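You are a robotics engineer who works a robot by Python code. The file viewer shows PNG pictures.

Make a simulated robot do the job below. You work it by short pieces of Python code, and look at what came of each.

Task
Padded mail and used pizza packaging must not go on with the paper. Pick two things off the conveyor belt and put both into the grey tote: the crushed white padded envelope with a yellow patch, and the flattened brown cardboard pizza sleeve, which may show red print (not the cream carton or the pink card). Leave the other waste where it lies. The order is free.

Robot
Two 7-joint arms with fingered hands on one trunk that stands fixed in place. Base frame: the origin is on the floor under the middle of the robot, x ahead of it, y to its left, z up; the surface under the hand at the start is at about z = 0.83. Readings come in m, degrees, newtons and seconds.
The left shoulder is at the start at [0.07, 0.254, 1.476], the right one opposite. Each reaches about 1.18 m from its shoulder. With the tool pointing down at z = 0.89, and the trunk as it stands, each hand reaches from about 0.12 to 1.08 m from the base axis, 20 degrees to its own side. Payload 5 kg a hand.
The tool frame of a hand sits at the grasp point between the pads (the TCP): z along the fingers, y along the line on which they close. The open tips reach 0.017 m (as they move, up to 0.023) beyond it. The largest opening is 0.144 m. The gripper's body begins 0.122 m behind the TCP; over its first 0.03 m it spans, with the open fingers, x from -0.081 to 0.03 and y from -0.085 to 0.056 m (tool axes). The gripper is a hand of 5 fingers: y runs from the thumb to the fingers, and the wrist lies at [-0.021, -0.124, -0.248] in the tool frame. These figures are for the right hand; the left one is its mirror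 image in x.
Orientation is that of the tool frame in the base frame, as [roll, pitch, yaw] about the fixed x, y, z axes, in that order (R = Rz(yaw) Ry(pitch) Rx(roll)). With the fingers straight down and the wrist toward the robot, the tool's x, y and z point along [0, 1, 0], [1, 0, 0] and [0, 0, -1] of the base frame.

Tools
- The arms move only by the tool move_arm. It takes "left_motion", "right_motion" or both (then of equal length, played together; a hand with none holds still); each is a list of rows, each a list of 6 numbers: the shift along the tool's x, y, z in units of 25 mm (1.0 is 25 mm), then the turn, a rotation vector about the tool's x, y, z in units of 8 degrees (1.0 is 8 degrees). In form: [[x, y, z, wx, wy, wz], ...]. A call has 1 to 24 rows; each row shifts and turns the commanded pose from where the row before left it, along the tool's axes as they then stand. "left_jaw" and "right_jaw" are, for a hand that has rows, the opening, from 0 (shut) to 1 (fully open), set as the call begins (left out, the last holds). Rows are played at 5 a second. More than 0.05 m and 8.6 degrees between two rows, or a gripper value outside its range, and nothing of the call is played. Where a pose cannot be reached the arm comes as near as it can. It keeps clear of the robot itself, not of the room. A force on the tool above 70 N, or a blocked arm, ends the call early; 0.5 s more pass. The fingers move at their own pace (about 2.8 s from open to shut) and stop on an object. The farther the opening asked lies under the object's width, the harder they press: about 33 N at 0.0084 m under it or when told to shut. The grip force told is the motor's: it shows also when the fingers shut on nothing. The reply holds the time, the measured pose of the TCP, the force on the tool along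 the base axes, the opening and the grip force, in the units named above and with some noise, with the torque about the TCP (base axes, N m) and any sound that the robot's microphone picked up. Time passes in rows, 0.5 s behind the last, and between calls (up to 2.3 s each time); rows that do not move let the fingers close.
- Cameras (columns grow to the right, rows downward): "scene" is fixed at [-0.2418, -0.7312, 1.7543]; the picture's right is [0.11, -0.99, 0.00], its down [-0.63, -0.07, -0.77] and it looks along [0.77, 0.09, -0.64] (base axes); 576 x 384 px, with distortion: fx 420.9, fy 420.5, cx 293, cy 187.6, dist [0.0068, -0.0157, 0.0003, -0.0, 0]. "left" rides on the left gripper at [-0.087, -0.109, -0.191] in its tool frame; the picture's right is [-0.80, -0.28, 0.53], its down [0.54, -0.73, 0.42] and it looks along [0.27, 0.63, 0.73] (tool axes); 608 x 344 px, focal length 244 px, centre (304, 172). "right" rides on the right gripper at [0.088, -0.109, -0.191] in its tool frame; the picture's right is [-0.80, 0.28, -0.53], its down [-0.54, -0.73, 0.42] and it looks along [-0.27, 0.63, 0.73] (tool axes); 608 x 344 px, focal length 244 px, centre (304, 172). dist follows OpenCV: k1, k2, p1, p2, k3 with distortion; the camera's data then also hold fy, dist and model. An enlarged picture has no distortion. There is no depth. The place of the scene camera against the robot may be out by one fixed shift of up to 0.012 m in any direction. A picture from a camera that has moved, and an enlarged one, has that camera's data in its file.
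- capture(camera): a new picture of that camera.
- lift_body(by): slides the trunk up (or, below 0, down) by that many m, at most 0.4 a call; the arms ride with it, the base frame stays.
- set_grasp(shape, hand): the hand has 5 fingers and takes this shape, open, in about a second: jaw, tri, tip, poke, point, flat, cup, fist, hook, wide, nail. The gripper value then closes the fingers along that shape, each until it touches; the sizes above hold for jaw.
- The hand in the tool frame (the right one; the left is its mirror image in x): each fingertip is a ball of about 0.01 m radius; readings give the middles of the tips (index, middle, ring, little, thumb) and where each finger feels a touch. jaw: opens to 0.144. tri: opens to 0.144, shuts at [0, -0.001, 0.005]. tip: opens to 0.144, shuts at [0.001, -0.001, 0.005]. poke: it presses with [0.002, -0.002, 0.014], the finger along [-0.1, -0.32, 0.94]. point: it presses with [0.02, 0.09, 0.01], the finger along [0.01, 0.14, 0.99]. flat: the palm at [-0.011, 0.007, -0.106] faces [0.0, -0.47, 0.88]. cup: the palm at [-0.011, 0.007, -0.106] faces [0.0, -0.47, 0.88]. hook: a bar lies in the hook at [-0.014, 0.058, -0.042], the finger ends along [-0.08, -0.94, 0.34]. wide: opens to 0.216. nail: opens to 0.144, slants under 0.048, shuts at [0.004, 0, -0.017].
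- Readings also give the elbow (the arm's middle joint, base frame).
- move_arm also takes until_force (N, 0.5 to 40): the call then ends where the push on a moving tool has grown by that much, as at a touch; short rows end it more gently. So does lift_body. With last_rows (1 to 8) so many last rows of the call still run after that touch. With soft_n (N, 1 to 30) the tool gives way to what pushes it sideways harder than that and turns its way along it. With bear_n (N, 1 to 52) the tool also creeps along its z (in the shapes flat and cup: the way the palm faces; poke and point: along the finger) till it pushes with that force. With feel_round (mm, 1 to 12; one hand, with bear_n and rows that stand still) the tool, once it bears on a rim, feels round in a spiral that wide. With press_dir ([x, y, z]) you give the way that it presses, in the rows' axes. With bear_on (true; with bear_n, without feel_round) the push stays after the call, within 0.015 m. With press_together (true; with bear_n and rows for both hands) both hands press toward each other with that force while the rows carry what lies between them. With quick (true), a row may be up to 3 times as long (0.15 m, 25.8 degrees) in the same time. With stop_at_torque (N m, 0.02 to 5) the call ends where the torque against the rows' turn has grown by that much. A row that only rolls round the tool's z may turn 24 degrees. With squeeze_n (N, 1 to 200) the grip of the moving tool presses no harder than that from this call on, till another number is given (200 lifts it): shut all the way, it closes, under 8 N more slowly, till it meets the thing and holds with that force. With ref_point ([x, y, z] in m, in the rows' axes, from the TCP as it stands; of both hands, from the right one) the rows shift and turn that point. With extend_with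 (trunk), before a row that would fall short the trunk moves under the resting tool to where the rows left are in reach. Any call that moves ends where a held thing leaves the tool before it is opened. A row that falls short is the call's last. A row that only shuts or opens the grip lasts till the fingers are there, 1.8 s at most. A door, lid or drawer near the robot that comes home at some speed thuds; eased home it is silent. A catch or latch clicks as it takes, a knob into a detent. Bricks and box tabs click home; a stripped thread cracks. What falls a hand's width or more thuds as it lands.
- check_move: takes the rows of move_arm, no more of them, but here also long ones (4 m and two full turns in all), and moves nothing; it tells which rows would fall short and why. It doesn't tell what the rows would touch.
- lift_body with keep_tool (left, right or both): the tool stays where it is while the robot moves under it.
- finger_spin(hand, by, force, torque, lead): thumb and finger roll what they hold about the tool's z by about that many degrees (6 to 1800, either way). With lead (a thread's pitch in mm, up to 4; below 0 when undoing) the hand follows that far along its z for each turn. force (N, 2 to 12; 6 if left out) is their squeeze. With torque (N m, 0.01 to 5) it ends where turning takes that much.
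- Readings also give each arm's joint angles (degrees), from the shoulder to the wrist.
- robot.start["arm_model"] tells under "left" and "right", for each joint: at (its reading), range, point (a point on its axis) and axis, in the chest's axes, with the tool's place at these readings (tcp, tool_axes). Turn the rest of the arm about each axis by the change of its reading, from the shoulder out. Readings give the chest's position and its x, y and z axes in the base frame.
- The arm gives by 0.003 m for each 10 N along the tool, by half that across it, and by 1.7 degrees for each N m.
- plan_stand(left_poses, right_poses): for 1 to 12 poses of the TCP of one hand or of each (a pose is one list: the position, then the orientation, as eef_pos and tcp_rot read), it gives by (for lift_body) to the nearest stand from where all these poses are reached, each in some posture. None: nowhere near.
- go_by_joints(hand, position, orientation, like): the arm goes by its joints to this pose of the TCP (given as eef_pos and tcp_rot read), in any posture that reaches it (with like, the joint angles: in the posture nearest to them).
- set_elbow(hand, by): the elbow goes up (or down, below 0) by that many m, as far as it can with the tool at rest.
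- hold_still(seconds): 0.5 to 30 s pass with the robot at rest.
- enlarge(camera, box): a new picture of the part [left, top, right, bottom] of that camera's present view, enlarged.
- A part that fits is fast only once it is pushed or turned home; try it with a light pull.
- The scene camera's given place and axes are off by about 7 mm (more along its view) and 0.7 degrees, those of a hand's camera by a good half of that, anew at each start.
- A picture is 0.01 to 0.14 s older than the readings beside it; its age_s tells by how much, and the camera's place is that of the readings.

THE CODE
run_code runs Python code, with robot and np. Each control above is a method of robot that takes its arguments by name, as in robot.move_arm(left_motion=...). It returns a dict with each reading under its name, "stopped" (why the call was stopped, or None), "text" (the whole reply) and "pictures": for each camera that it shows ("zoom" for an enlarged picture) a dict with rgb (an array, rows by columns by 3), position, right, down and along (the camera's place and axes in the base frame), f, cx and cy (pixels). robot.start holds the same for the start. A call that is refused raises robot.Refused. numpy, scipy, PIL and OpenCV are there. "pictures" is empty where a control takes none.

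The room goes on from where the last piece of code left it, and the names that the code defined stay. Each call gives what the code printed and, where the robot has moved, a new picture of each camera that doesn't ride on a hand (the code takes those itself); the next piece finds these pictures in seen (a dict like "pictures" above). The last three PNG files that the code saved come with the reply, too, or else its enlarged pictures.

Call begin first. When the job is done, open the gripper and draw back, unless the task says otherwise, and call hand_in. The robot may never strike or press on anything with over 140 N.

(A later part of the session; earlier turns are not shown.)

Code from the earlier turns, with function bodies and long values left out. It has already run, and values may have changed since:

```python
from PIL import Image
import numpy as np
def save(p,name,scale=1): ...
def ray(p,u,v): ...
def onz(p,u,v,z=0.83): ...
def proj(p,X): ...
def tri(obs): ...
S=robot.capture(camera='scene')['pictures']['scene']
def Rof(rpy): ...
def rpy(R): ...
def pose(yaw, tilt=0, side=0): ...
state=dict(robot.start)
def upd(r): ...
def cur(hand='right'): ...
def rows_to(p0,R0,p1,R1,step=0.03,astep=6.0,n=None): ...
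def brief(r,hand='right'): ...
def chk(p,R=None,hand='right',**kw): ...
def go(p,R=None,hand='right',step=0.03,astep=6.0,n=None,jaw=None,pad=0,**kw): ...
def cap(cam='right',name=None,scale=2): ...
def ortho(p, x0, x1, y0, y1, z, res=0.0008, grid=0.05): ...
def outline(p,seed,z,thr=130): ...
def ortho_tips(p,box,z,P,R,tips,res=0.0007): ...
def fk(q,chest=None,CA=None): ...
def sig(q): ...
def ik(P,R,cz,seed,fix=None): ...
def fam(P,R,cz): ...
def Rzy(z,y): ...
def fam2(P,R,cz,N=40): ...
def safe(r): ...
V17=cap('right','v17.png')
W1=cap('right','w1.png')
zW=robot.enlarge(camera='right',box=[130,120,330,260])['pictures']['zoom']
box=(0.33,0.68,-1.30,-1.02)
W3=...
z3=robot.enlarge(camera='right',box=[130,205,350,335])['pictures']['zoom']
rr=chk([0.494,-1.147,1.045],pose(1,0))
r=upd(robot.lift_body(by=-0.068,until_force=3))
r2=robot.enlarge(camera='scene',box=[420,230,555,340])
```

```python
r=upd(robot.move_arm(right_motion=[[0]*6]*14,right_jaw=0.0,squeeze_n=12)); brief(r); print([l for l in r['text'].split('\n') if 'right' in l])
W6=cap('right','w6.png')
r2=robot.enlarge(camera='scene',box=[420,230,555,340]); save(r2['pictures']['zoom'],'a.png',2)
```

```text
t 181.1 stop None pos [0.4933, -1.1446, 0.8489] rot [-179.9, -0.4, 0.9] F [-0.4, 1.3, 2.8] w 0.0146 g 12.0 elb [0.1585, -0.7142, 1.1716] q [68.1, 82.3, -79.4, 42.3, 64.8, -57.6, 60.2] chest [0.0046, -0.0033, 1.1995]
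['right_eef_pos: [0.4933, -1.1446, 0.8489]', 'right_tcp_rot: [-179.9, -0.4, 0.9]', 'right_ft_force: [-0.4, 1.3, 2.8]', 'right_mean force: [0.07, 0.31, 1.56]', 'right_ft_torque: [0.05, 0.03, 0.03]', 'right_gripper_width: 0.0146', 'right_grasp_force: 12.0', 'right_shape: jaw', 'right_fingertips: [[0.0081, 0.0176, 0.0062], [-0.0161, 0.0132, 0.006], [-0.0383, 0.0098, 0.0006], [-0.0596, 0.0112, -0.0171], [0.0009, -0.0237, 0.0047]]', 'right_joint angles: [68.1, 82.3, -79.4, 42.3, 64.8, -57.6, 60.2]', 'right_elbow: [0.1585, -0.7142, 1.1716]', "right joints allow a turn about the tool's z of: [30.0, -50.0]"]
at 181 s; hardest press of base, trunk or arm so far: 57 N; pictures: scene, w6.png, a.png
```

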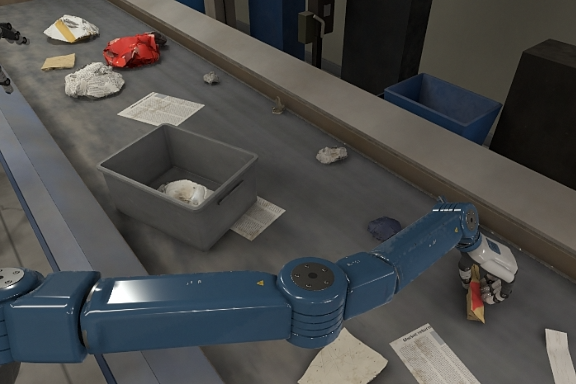

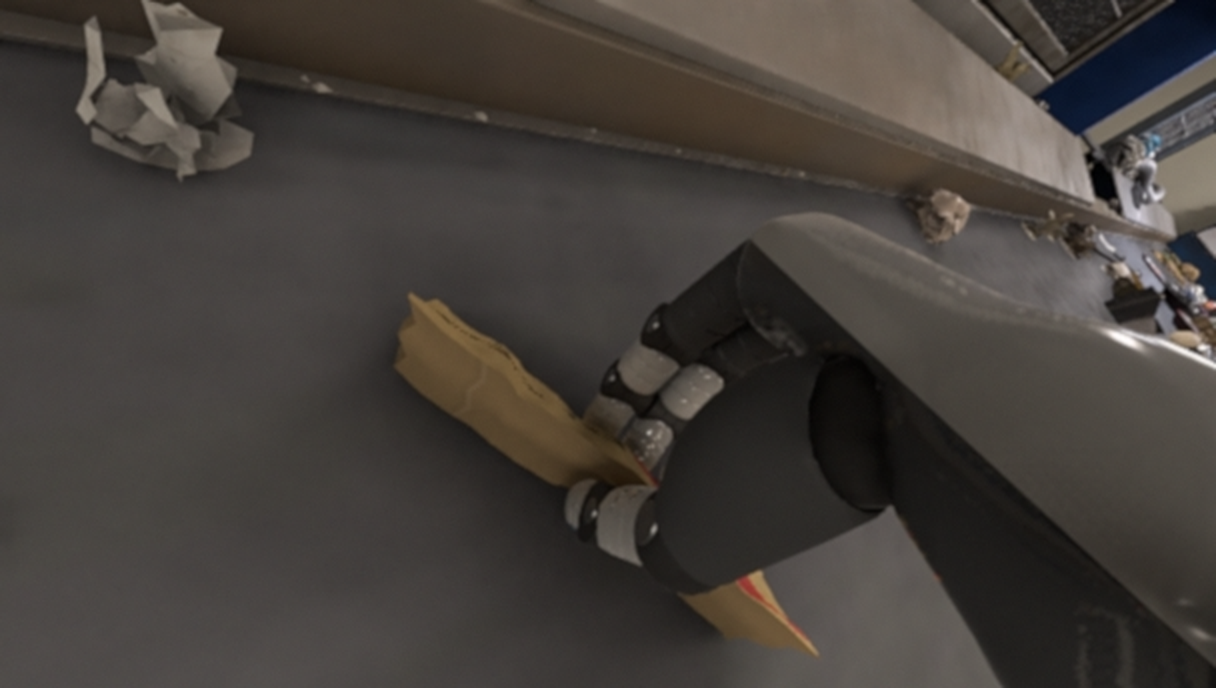

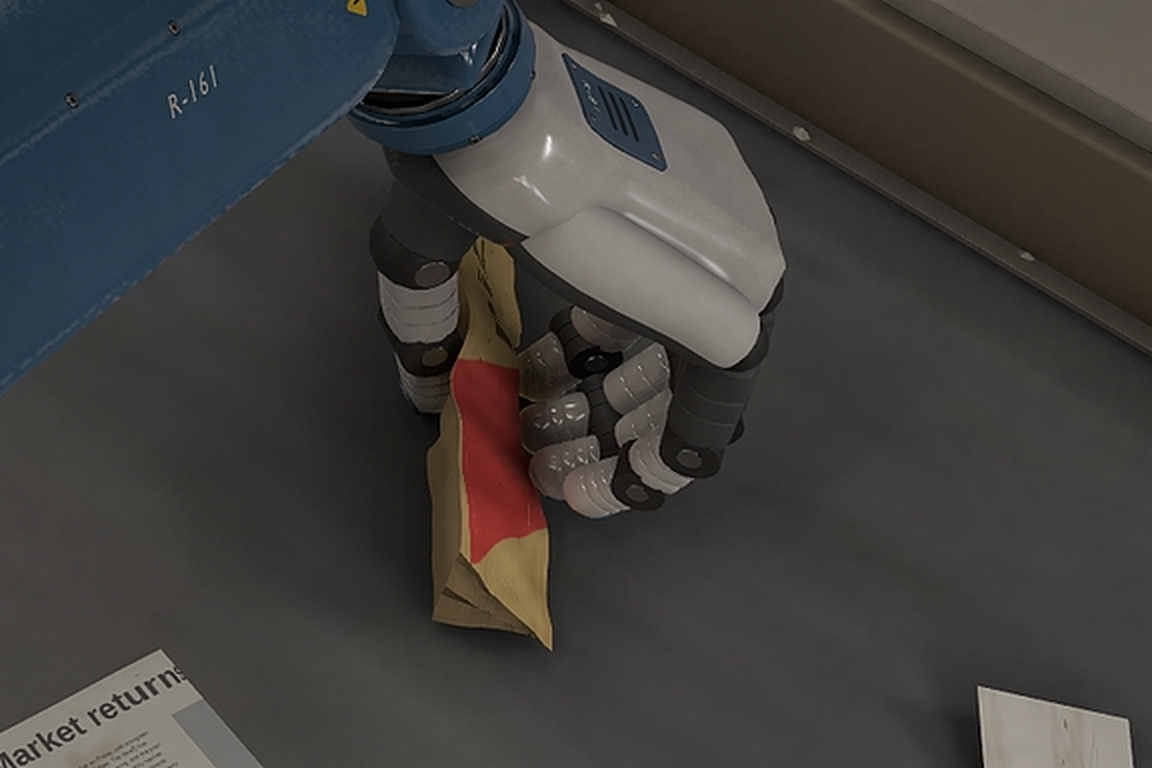

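```python
r=upd(robot.lift_body(by=0.03)); brief(r); print(r['right_fingertips'])
r=upd(robot.hold_still(seconds=2)); brief(r); print(r['right_fingertips'])
W7=cap('right','w7.png')
r2=robot.enlarge(camera='scene',box=[420,220,555,330]); save(r2['pictures']['zoom'],'a.png',2)
```

```text
t 182.3 stop None pos [0.493, -1.1444, 0.8752] rot [-179.9, -0.4, 1.0] F [0.7, -0.9, -0.4] w 0.0144 g 12.6 elb [0.1621, -0.7124, 1.1977] q [66.7, 82.3, -77.6, 42.4, 64.2, -57.8, 60.2] chest [0.007, -0.0039, 1.2271]
[[0.0081, 0.0176, 0.0062], [-0.0161, 0.0132, 0.006], [-0.0383, 0.0098, 0.0006], [-0.0596, 0.0112, -0.0171], [0.0009, -0.0237, 0.0047]]
t 184.5 stop None pos [0.4937, -1.1451, 0.8771] rot [-180.0, -0.4, 0.9] F [-0.6, 0.2, -0.7] w 0.0141 g 12.0 elb [0.1584, -0.7142, 1.1984] q [66.7, 82.5, -77.7, 42.7, 64.1, -57.8, 60.4] chest [0.0057, -0.0029, 1.2294]
[[0.0081, 0.0176, 0.0062], [-0.0161, 0.0132, 0.006], [-0.039, 0.0094, -0.0004], [-0.0596, 0.0112, -0.0171], [0.0009, -0.0237, 0.0047]]
at 185 s; hardest press of base, trunk or arm so far: 57 N; pictures: scene, w7.png, a.png
```

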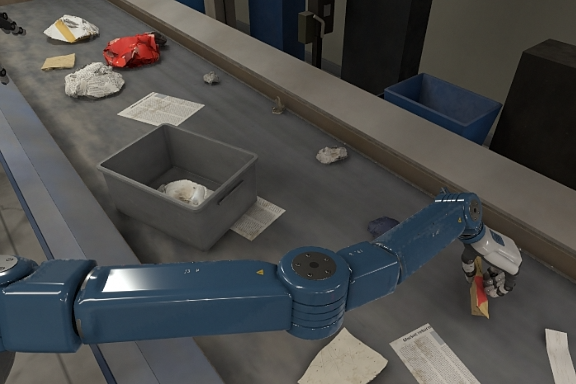

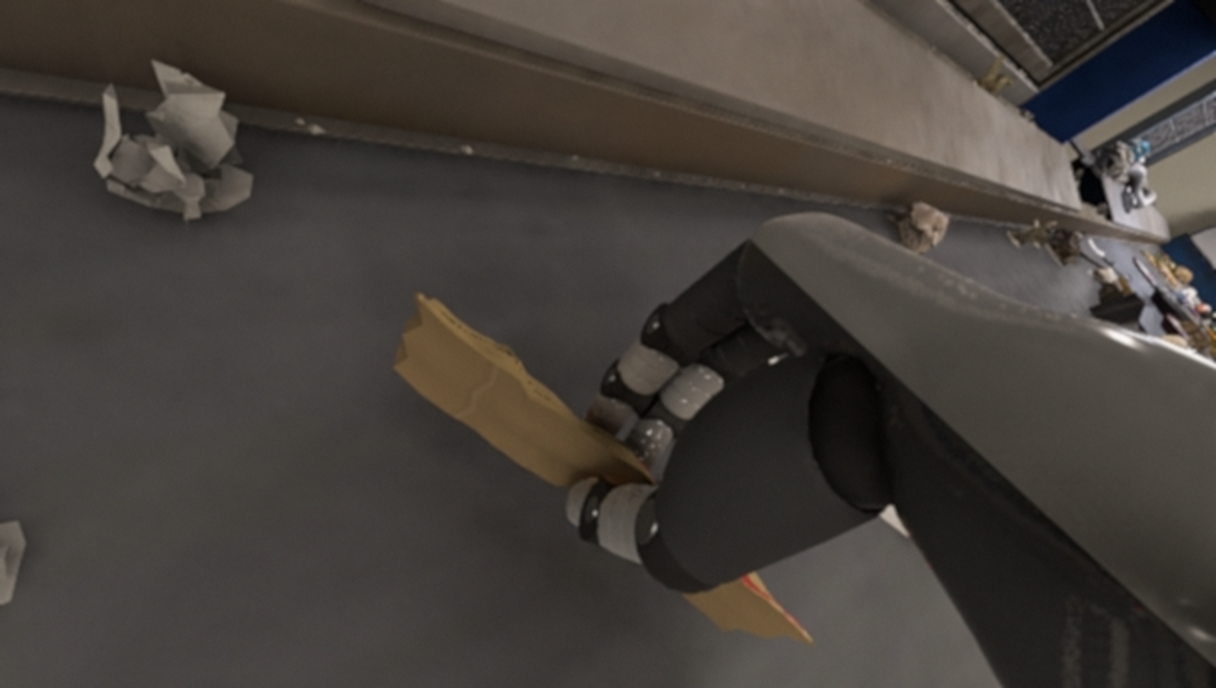

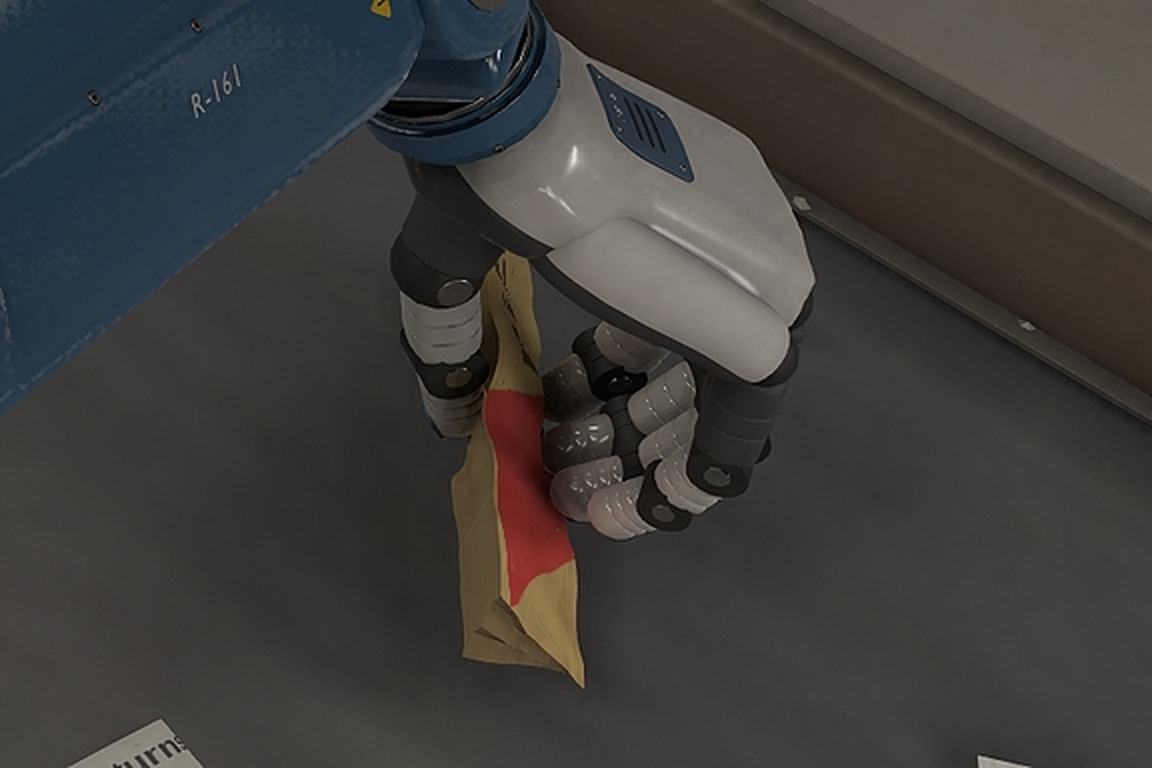

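```python
tt=np.array([np.cos(np.radians(66)),np.sin(np.radians(66))]); nn=np.array([tt[1],-tt[0]]); tc=np.array([0.749,-0.283])
P=outline(V17,(190,245),0.855,100)[:,:2]-tc
print('envelope in tote t',(P@tt).min(),(P@tt).max(),'n',(P@nn).min(),(P@nn).max())
for nm,(p,u,v,z) in dict(fb=(V17,337,333,0.835),fl=(V17,80,618,0.835),fr=(V17,625,503,0.835),rn=(V17,0,645,1.005),rf=(V17,520,320,1.005)).items():
    X=onz(p,u/2,v/2,z)[:2]-tc; print(nm,round(X@tt,3),round(X@nn,3))
r=upd(robot.lift_body(by=0.12)); brief(r)
for Pp,y in (([0.49,-1.04,0.99],12),([0.49,-0.92,0.99],28),([0.50,-0.80,0.99],45)):
    r=go(Pp,pose(y),step=0.012,astep=3)
    if not safe(r): print(r['text']); break
W8=cap('right','w8.png')
```

```text
envelope in tote t -0.12211844375138343 0.09848786896416195 n -0.038256722104512364 0.06799073411260187
fb 0.175 0.132
fl 0.176 -0.134
fr -0.195 0.132
rn 0.161 -0.141
rf 0.044 0.145
t 186.5 stop None pos [0.4938, -1.144, 0.9963] rot [-179.9, -0.3, 1.0] F [0.2, 0.3, -0.2] w 0.0141 g 11.8 elb [0.1578, -0.7097, 1.3188] q [68.3, 82.5, -79.9, 42.8, 64.6, -57.6, 60.5] chest [0.0082, -0.0031, 1.348]
t 189.5 stop None pos [0.4886, -1.0412, 0.9917] rot [179.8, 0.2, 11.8] F [-0.9, -0.2, 0.2] w 0.014 g 12.0 elb [0.0675, -0.7246, 1.3554] q [63.5, 94.8, -80.8, 72.5, 60.8, -56.7, 70.9] chest [0.0059, -0.0026, 1.3489]
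t 192.3 stop None pos [0.4907, -0.9193, 0.991] rot [-179.8, -0.1, 28.1] F [-0.7, -0.6, -0.1] w 0.014 g 12.0 elb [0.0088, -0.7166, 1.3803] q [63.8, 102.9, -83.0, 94.1, 57.7, -52.6, 70.8] chest [0.0048, -0.004, 1.3457]
t 194.9 stop None pos [0.4982, -0.7977, 0.9899] rot [180.0, 0.0, 45.0] F [-0.4, -0.5, 0.0] w 0.0128 g 11.9 elb [-0.0184, -0.715, 1.395] q [64.1, 106.2, -84.3, 109.4, 53.6, -49.2, 68.2] chest [0.005, -0.002, 1.3464]
at 195 s; hardest press of base, trunk or arm so far: 57 N; pictures: scene, w8.png
```

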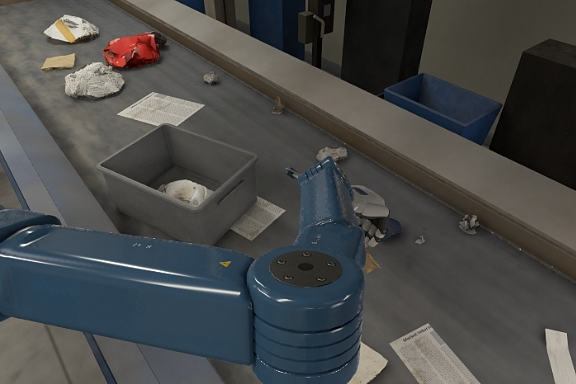

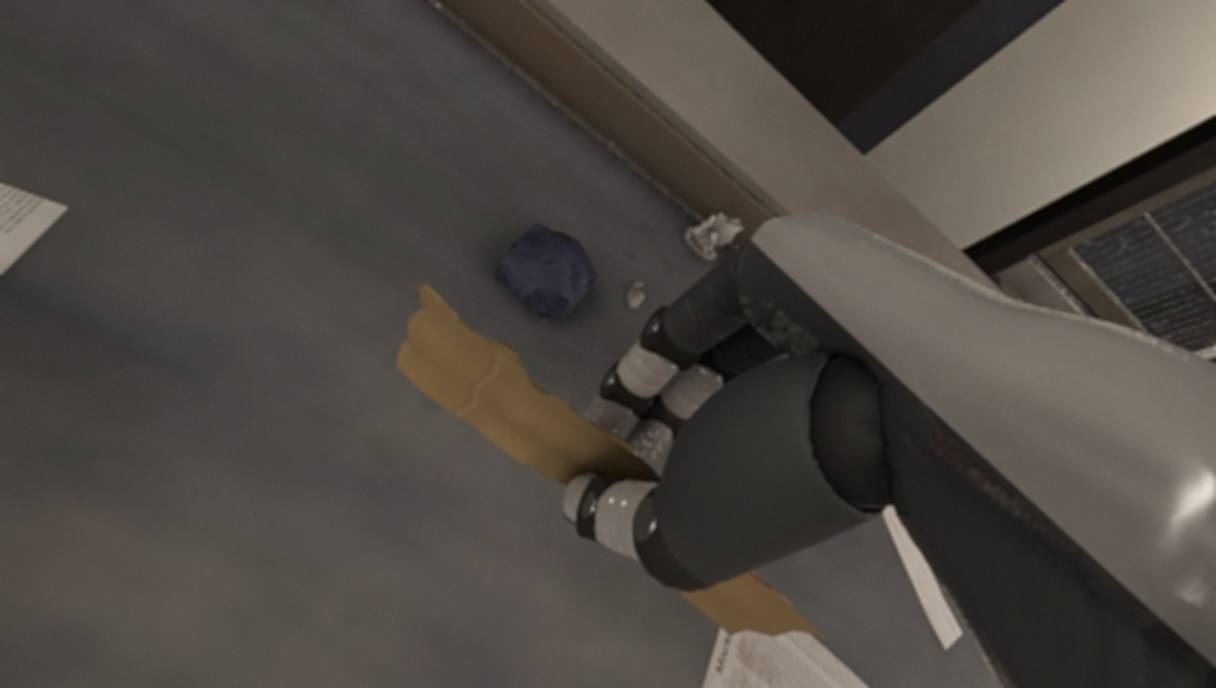

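```python
r=upd(robot.lift_body(by=0.12)); brief(r)
T=tc-0.045*nn-0.005*tt; print(T)
for Pp,y in (([0.545,-0.68,1.11],57),([0.59,-0.565,1.11],63),([0.63,-0.47,1.11],65),([0.67,-0.37,1.11],66),([T[0],T[1],1.11],66)):
    r=go(Pp,pose(y),step=0.012,astep=3)
    if not safe(r): print(r['text']); break
W9=cap('right','w9.png')
```

```text
t 197.1 stop None pos [0.4993, -0.7988, 1.1087] rot [-179.8, -0.1, 44.8] F [0.5, -0.3, -0.3] w 0.0127 g 12.1 elb [-0.0138, -0.712, 1.5149] q [64.9, 106.1, -85.1, 109.4, 53.4, -49.2, 68.2] chest [0.0063, -0.0023, 1.469]
[ 0.7059 -0.2693]
t 199.9 stop None pos [0.5435, -0.6797, 1.1124] rot [179.4, 0.1, 57.6] F [0.3, -0.5, 0.1] w 0.0104 g 11.6 elb [0.0173, -0.7207, 1.5014] q [63.4, 101.7, -81.9, 118.4, 49.0, -51.6, 68.4] chest [0.0066, -0.0018, 1.4691]
t 202.6 stop None pos [0.5903, -0.5647, 1.1084] rot [-179.6, 0.1, 62.6] F [-0.1, 0.6, 0.2] w 0.0103 g 12.3 elb [0.0934, -0.7241, 1.4649] q [62.9, 91.5, -78.2, 123.2, 45.8, -61.7, 73.4] chest [0.0077, -0.0021, 1.4676]
t 205.5 stop None pos [0.631, -0.4686, 1.1069] rot [-179.8, -0.2, 65.0] F [0.5, 0.2, 1.2] w 0.0103 g 11.8 elb [0.1749, -0.7113, 1.4303] q [64.8, 80.5, -78.3, 124.7, 42.3, -70.8, 78.8] chest [0.0078, -0.0008, 1.4702]
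t 208.2 stop None pos [0.6705, -0.3709, 1.1123] rot [179.6, 0.0, 65.9] F [0.4, 0.4, -0.2] w 0.0103 g 12.4 elb [0.2659, -0.6719, 1.3961] q [68.0, 67.8, -79.3, 123.8, 40.2, -80.7, 84.1] chest [0.0084, -0.0012, 1.4695]
t 210.7 stop None pos [0.7049, -0.2692, 1.1084] rot [-180.0, 0.1, 66.3] F [-0.8, 0.0, -0.4] w 0.0103 g 11.7 elb [0.3568, -0.6128, 1.3765] q [70.3, 54.0, -81.1, 119.3, 39.3, -88.4, 88.8] chest [0.0082, -0.0008, 1.47]
at 211 s; hardest press of base, trunk or arm so far: 57 N; pictures: scene, w9.png
```

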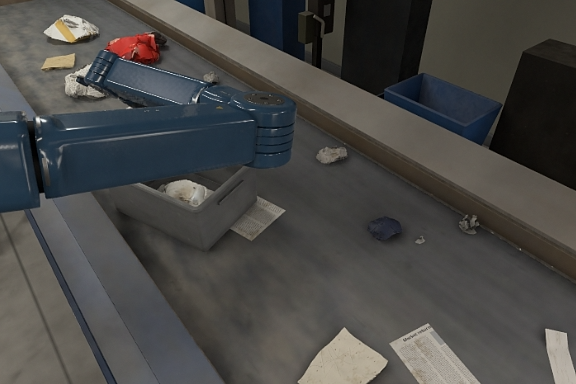

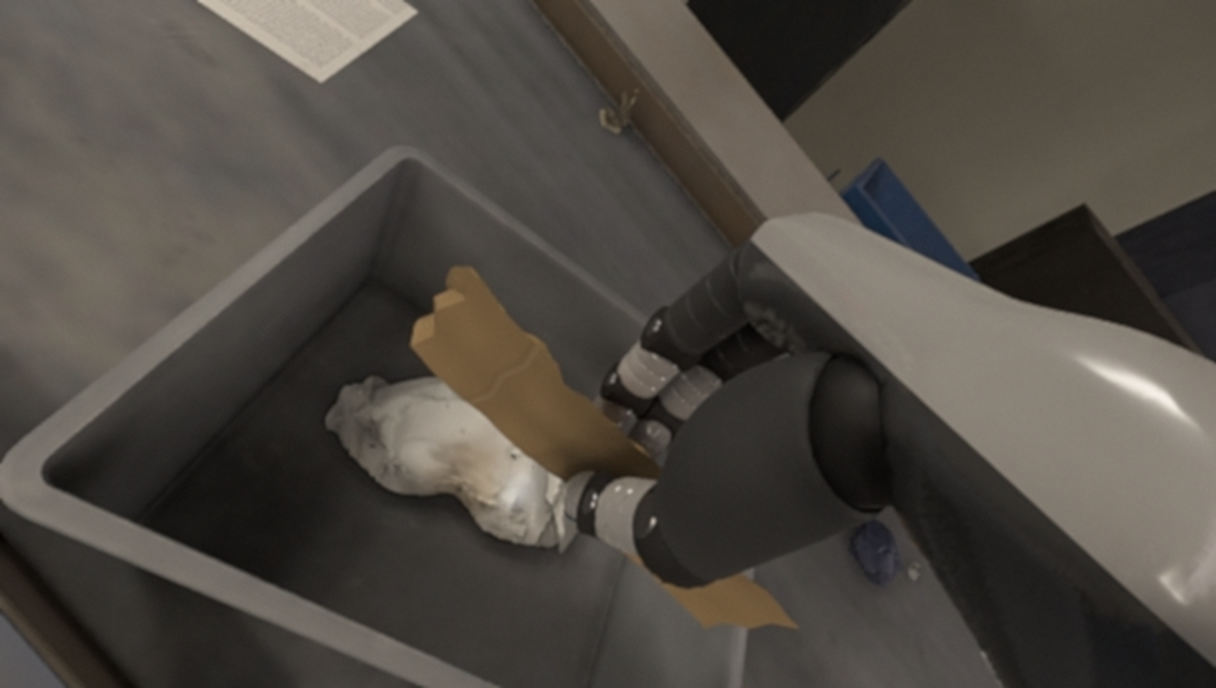

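```python
X=onz(W9,45/2,470/2,1.005)[:2]-tc; print('inner rim corner',X@tt,X@nn)
X=onz(W9,555/2,683/2,1.005)[:2]-tc; print('inner rim',X@tt,X@nn)
r=upd(robot.lift_body(by=-0.10)); brief(r)
if safe(r):
    r=upd(robot.lift_body(by=-0.122,until_force=2.5)); brief(r); print(r['text'].split('\n')[-7:])
W10=cap('right','w10.png')
```

```text
inner rim corner 0.183632875881723 -0.1341680239998051
inner rim -0.07192947097379497 -0.1301237077149347
t 212.5 stop None pos [0.7035, -0.2687, 1.0098] rot [179.9, 0.0, 66.3] F [-0.1, -0.5, 0.1] w 0.0103 g 12.0 elb [0.3554, -0.614, 1.2725] q [70.9, 54.1, -81.3, 119.4, 39.7, -88.5, 88.8] chest [0.0073, -0.0008, 1.3671]
t 220.9 stop None pos [0.7039, -0.2685, 0.887] rot [-180.0, 0.1, 66.3] F [-0.7, -0.9, -0.2] w 0.0103 g 12.3 elb [0.3573, -0.6117, 1.1483] q [70.6, 54.0, -81.0, 119.2, 39.5, -88.4, 88.7] chest [0.0083, -0.001, 1.2461]
['right_joint angles: [70.6, 54.0, -81.0, 119.2, 39.5, -88.4, 88.7]', 'right_elbow: [0.3573, -0.6117, 1.1483]', 'trunk travel left (down, up): [-0.344, 0.596]', 'chest position: [0.0083, -0.001, 1.2461]', 'chest axes: [[1.0, 0.0, -0.006], [0.0, 1.0, 0.0004], [0.006, -0.0004, 1.0]]', 'hardest press of base, trunk or arm so far: 57 N', 'stops so far: 1']
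at 221 s; hardest press of base, trunk or arm so far: 57 N; pictures: scene, w10.png
```

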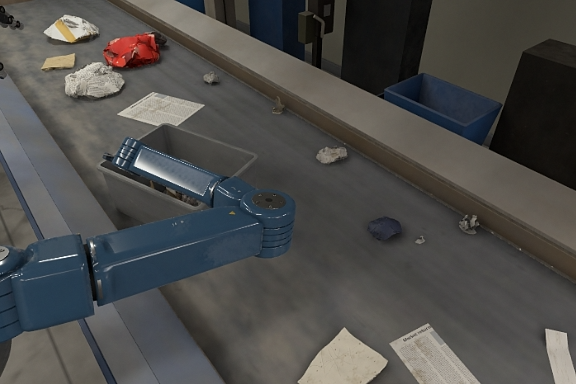

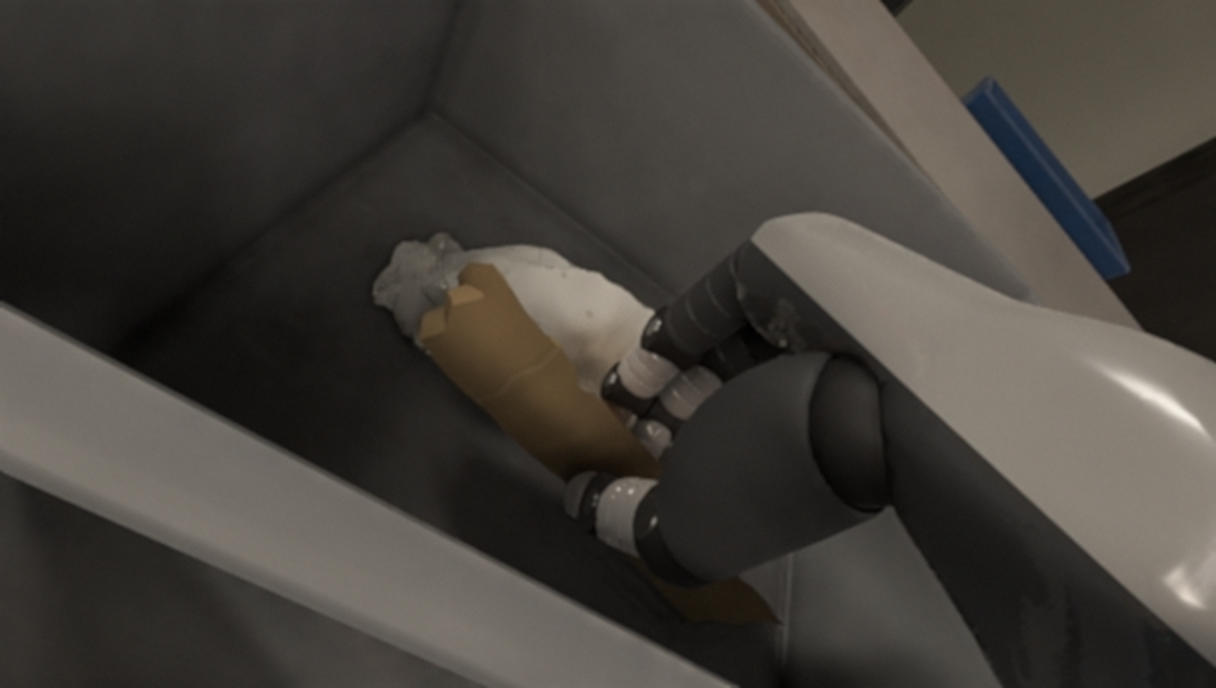

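```python
r=upd(robot.move_arm(right_motion=[[0]*6]*10,right_jaw=0.5)); brief(r); print(r['right_fingertips']); print(r['text'].split('\n')[-7:])
W11=cap('right','w11.png')
```

```text
t 224.0 stop None pos [0.7043, -0.2703, 0.8861] rot [-180.0, 0.1, 66.3] F [-0.5, -0.4, -0.3] w 0.0712 g 0.1 elb [0.3598, -0.6133, 1.1498] q [70.5, 54.0, -81.1, 119.2, 39.5, -88.4, 88.7] chest [0.0081, -0.0009, 1.2461]
[[0.01, 0.0466, 0.0059], [-0.0161, 0.0461, 0.0064], [-0.0395, 0.0454, -0.0001], [-0.0609, 0.0489, -0.0169], [0.0007, -0.048, 0.0038]]
['right_elbow: [0.3598, -0.6133, 1.1498]', "right joints allow a turn about the tool's z of: [90.0, -240.0]", 'trunk travel left (down, up): [-0.344, 0.596]', 'chest position: [0.0081, -0.0009, 1.2461]', 'chest axes: [[1.0, 0.0, -0.0058], [0.0, 1.0, 0.0003], [0.0058, -0.0003, 1.0]]', 'hardest press of base, trunk or arm so far: 57 N', 'stops so far: 1']
at 224 s; hardest press of base, trunk or arm so far: 57 N; pictures: scene, w11.png
```

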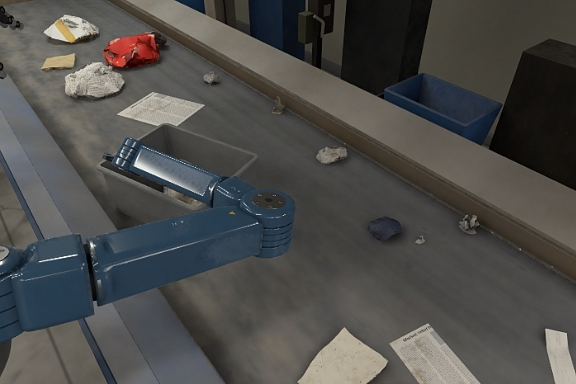

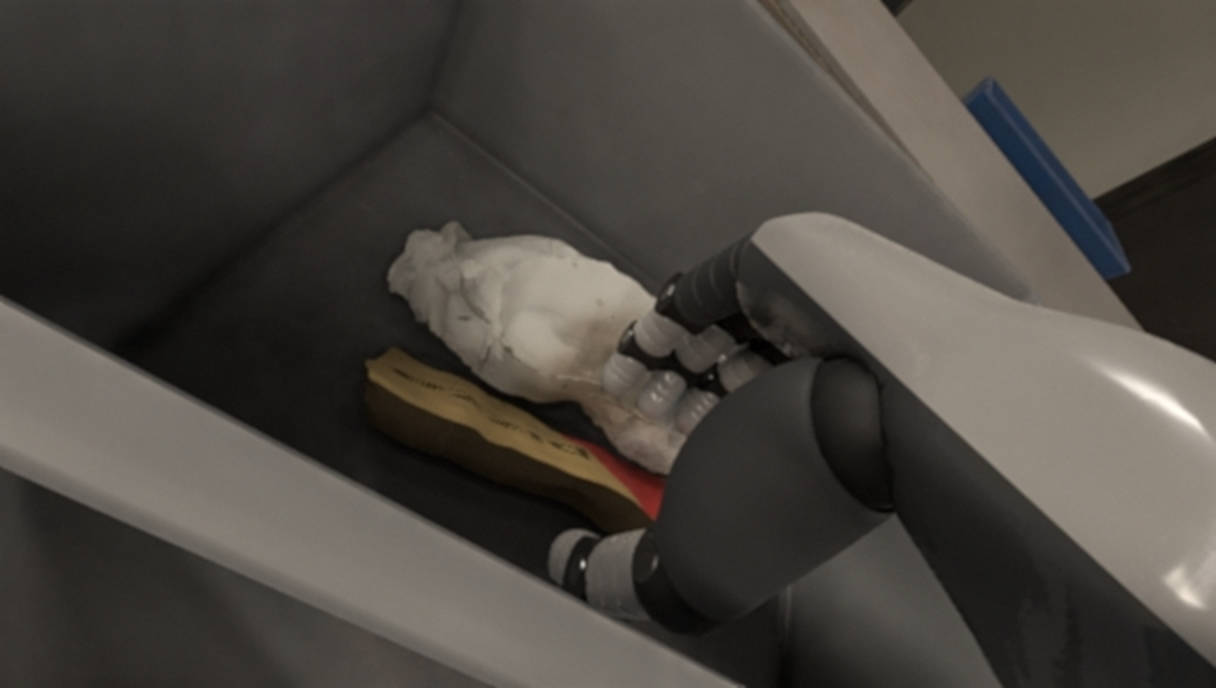

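```python
r=upd(robot.lift_body(by=0.27)); brief(r)
r=go([0.67,-0.37,1.17],pose(66),step=0.015,jaw=1.0,pad=3)
W12=cap('right','w12.png')
for Pp,y in (([0.62,-0.47,1.17],65),([0.56,-0.56,1.17],63)):
    if not safe(r): print(r['text']); break
    r=go(Pp,pose(y),step=0.015)
r=upd(robot.hold_still(seconds=2)); print(r['text'])
W13=cap('right','w13.png')
```

```text
t 227.9 stop None pos [0.7049, -0.2694, 1.1555] rot [-180.0, 0.1, 66.3] F [0.4, 0.5, 0.1] w 0.0712 g 0.1 elb [0.3551, -0.6142, 1.421] q [70.5, 54.1, -81.3, 119.3, 39.4, -88.4, 88.9] chest [0.0084, 0.0, 1.5168]
t 230.2 stop None pos [0.6704, -0.369, 1.1706] rot [-180.0, 0.0, 65.9] F [0.0, 0.4, 0.9] w 0.1382 g 0.1 elb [0.2685, -0.6717, 1.4492] q [69.6, 67.8, -79.6, 123.8, 42.0, -81.5, 83.5] chest [0.0094, -0.0016, 1.5169]
t 232.3 stop None pos [0.6191, -0.4723, 1.1688] rot [-179.9, 0.0, 65.1] F [-0.5, -0.8, -0.6] w 0.1382 g 0.1 elb [0.163, -0.7123, 1.4846] q [66.0, 82.2, -78.1, 126.4, 43.7, -71.5, 78.1] chest [0.008, -0.0005, 1.517]
t 234.3 stop None pos [0.5599, -0.5593, 1.1727] rot [-179.8, -0.1, 63.2] F [-0.3, 0.1, -0.2] w 0.1382 g 0.0 elb [0.0639, -0.7243, 1.53] q [63.0, 95.4, -78.3, 127.8, 46.0, -61.4, 74.0] chest [0.007, -0.0028, 1.5174]
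clock: 236.3
left_eef_pos: [0.8779, 0.2226, 1.5553]
left_tcp_rot: [145.1, -0.3, 90.2]
left_ft_force: [1.1, 1.3, -0.9]
left_mean force: [-0.05, 0.04, 0.04]
left_ft_torque: [-0.03, 0.02, 0.03]
left_gripper_width: 0.1439
left_grasp_force: 0.1
left_shape: jaw
left_fingertips: [[-0.0091, 0.0813, 0.0046], [0.0163, 0.0825, 0.006], [0.0383, 0.0827, -0.0003], [0.0612, 0.0798, -0.0265], [0.001, -0.0827, 0.0027]]
left_joint angles: [70.9, 38.2, -40.6, 108.7, 27.2, -81.8, 43.5]
left_elbow: [0.4409, 0.5241, 1.4175]
right_eef_pos: [0.5602, -0.5594, 1.1731]
right_tcp_rot: [-179.8, 0.0, 63.2]
right_ft_force: [-0.5, 0.1, -0.1]
right_mean force: [-0.05, 0.01, -0.18]
right_ft_torque: [-0.01, -0.03, -0.03]
right_gripper_width: 0.1382
right_grasp_force: 0.0
right_shape: jaw
right_fingertips: [[0.0094, 0.079, 0.005], [-0.0163, 0.0821, 0.0057], [-0.0388, 0.0817, -0.0001], [-0.0614, 0.0801, -0.0264], [0.0002, -0.082, 0.0025]]
right_joint angles: [63.0, 95.4, -78.2, 127.8, 46.1, -61.5, 73.9]
right_elbow: [0.0639, -0.7243, 1.53]
trunk travel left (down, up): [-0.614, 0.326]
chest position: [0.0056, -0.0026, 1.5182]
chest axes: [[1.0, 0.0, -0.0047], [0.0, 1.0, 0.0014], [0.0047, -0.0014, 1.0]]
hardest press of base, trunk or arm so far: 57 N
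stops so far: 1
at 236 s; hardest press of base, trunk or arm so far: 57 N; pictures: scene, w12.png, w13.png
```

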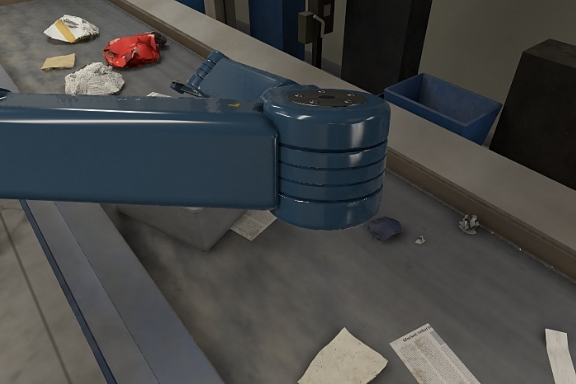

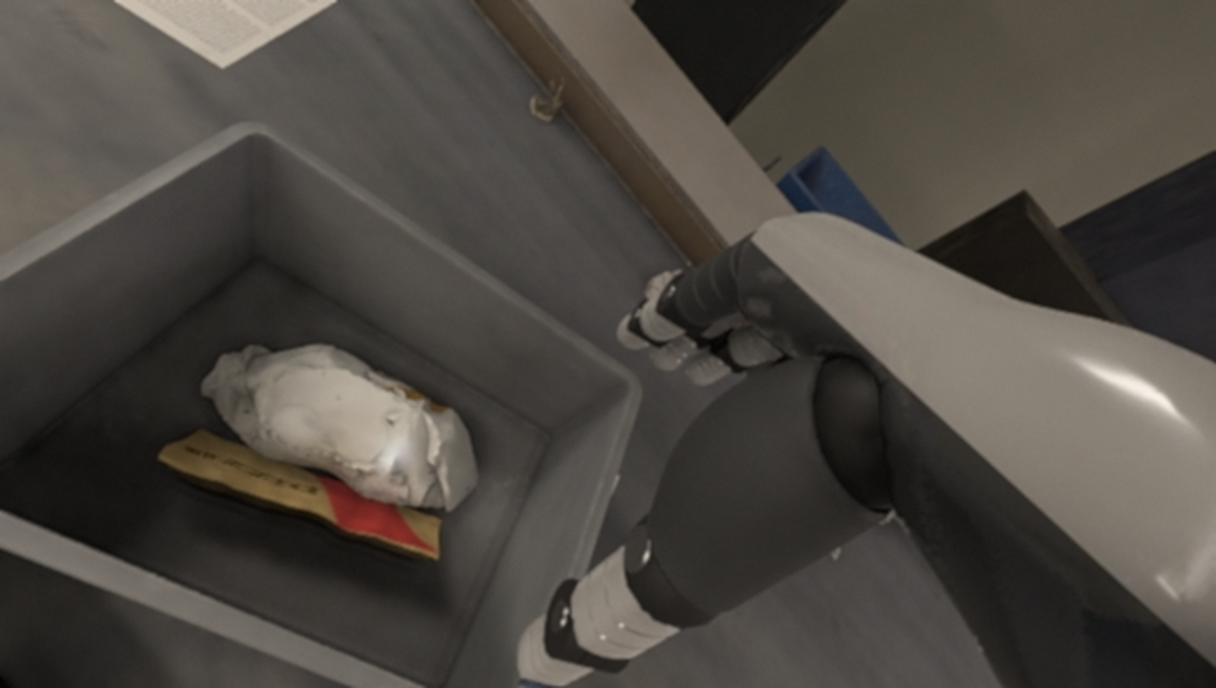

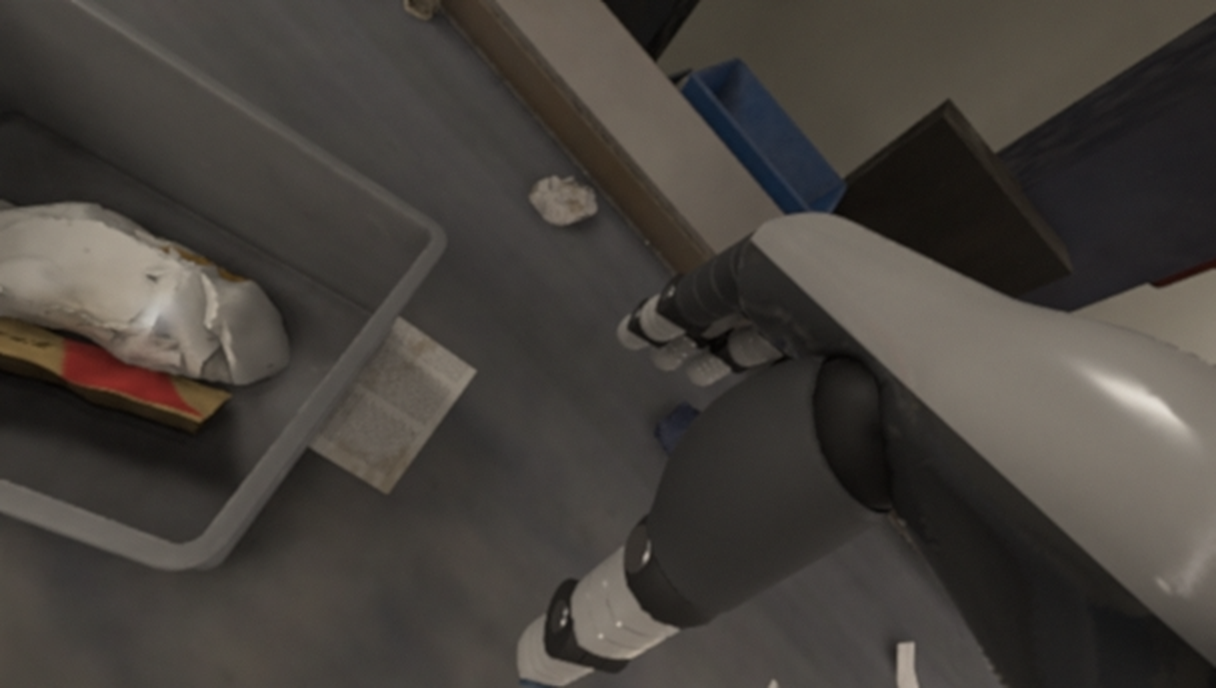

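```python
print('tote back',onz(W12,250/2,130/2,1.005),'right',onz(W13,438/2,238/2,1.005),'near',onz(W13,190/2,558/2,1.005))
print('paper',onz(W13,476/2,371/2,0.831),onz(W13,386/2,493/2,0.831))
S2=cap('scene')
Image.fromarray(((np.asarray(S['rgb']).astype(float)+np.asarray(S2['rgb']))/2).astype(np.uint8)).resize((1152,768),Image.LANCZOS).save('d.png')
```

```text
tote back [ 0.9469 -0.1686  1.005 ] right [ 0.79   -0.5157  1.005 ] near [ 0.5366 -0.3975  1.005 ]
paper [ 0.7462 -0.6097  0.831 ] [ 0.6029 -0.5211  0.831 ]
at 236 s; hardest press of base, trunk or arm so far: 57 N; pictures: d.png
```

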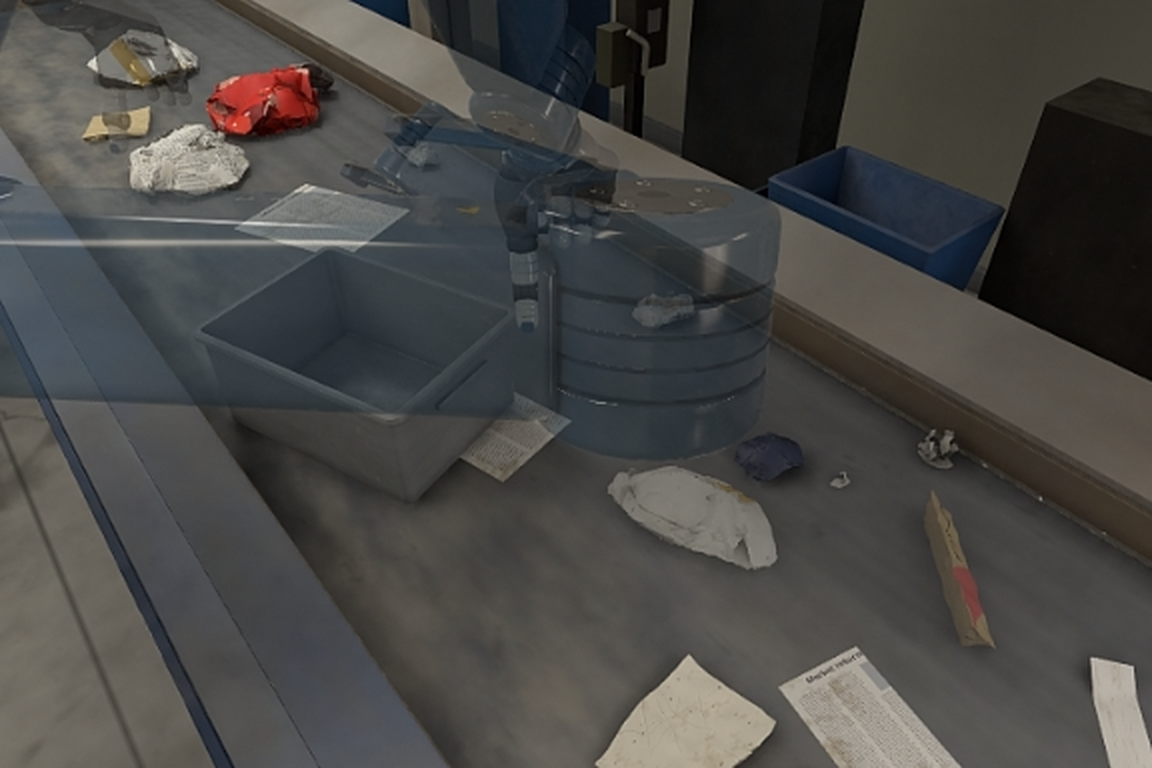

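Request:
hand_in()

```text
Handed in.
```

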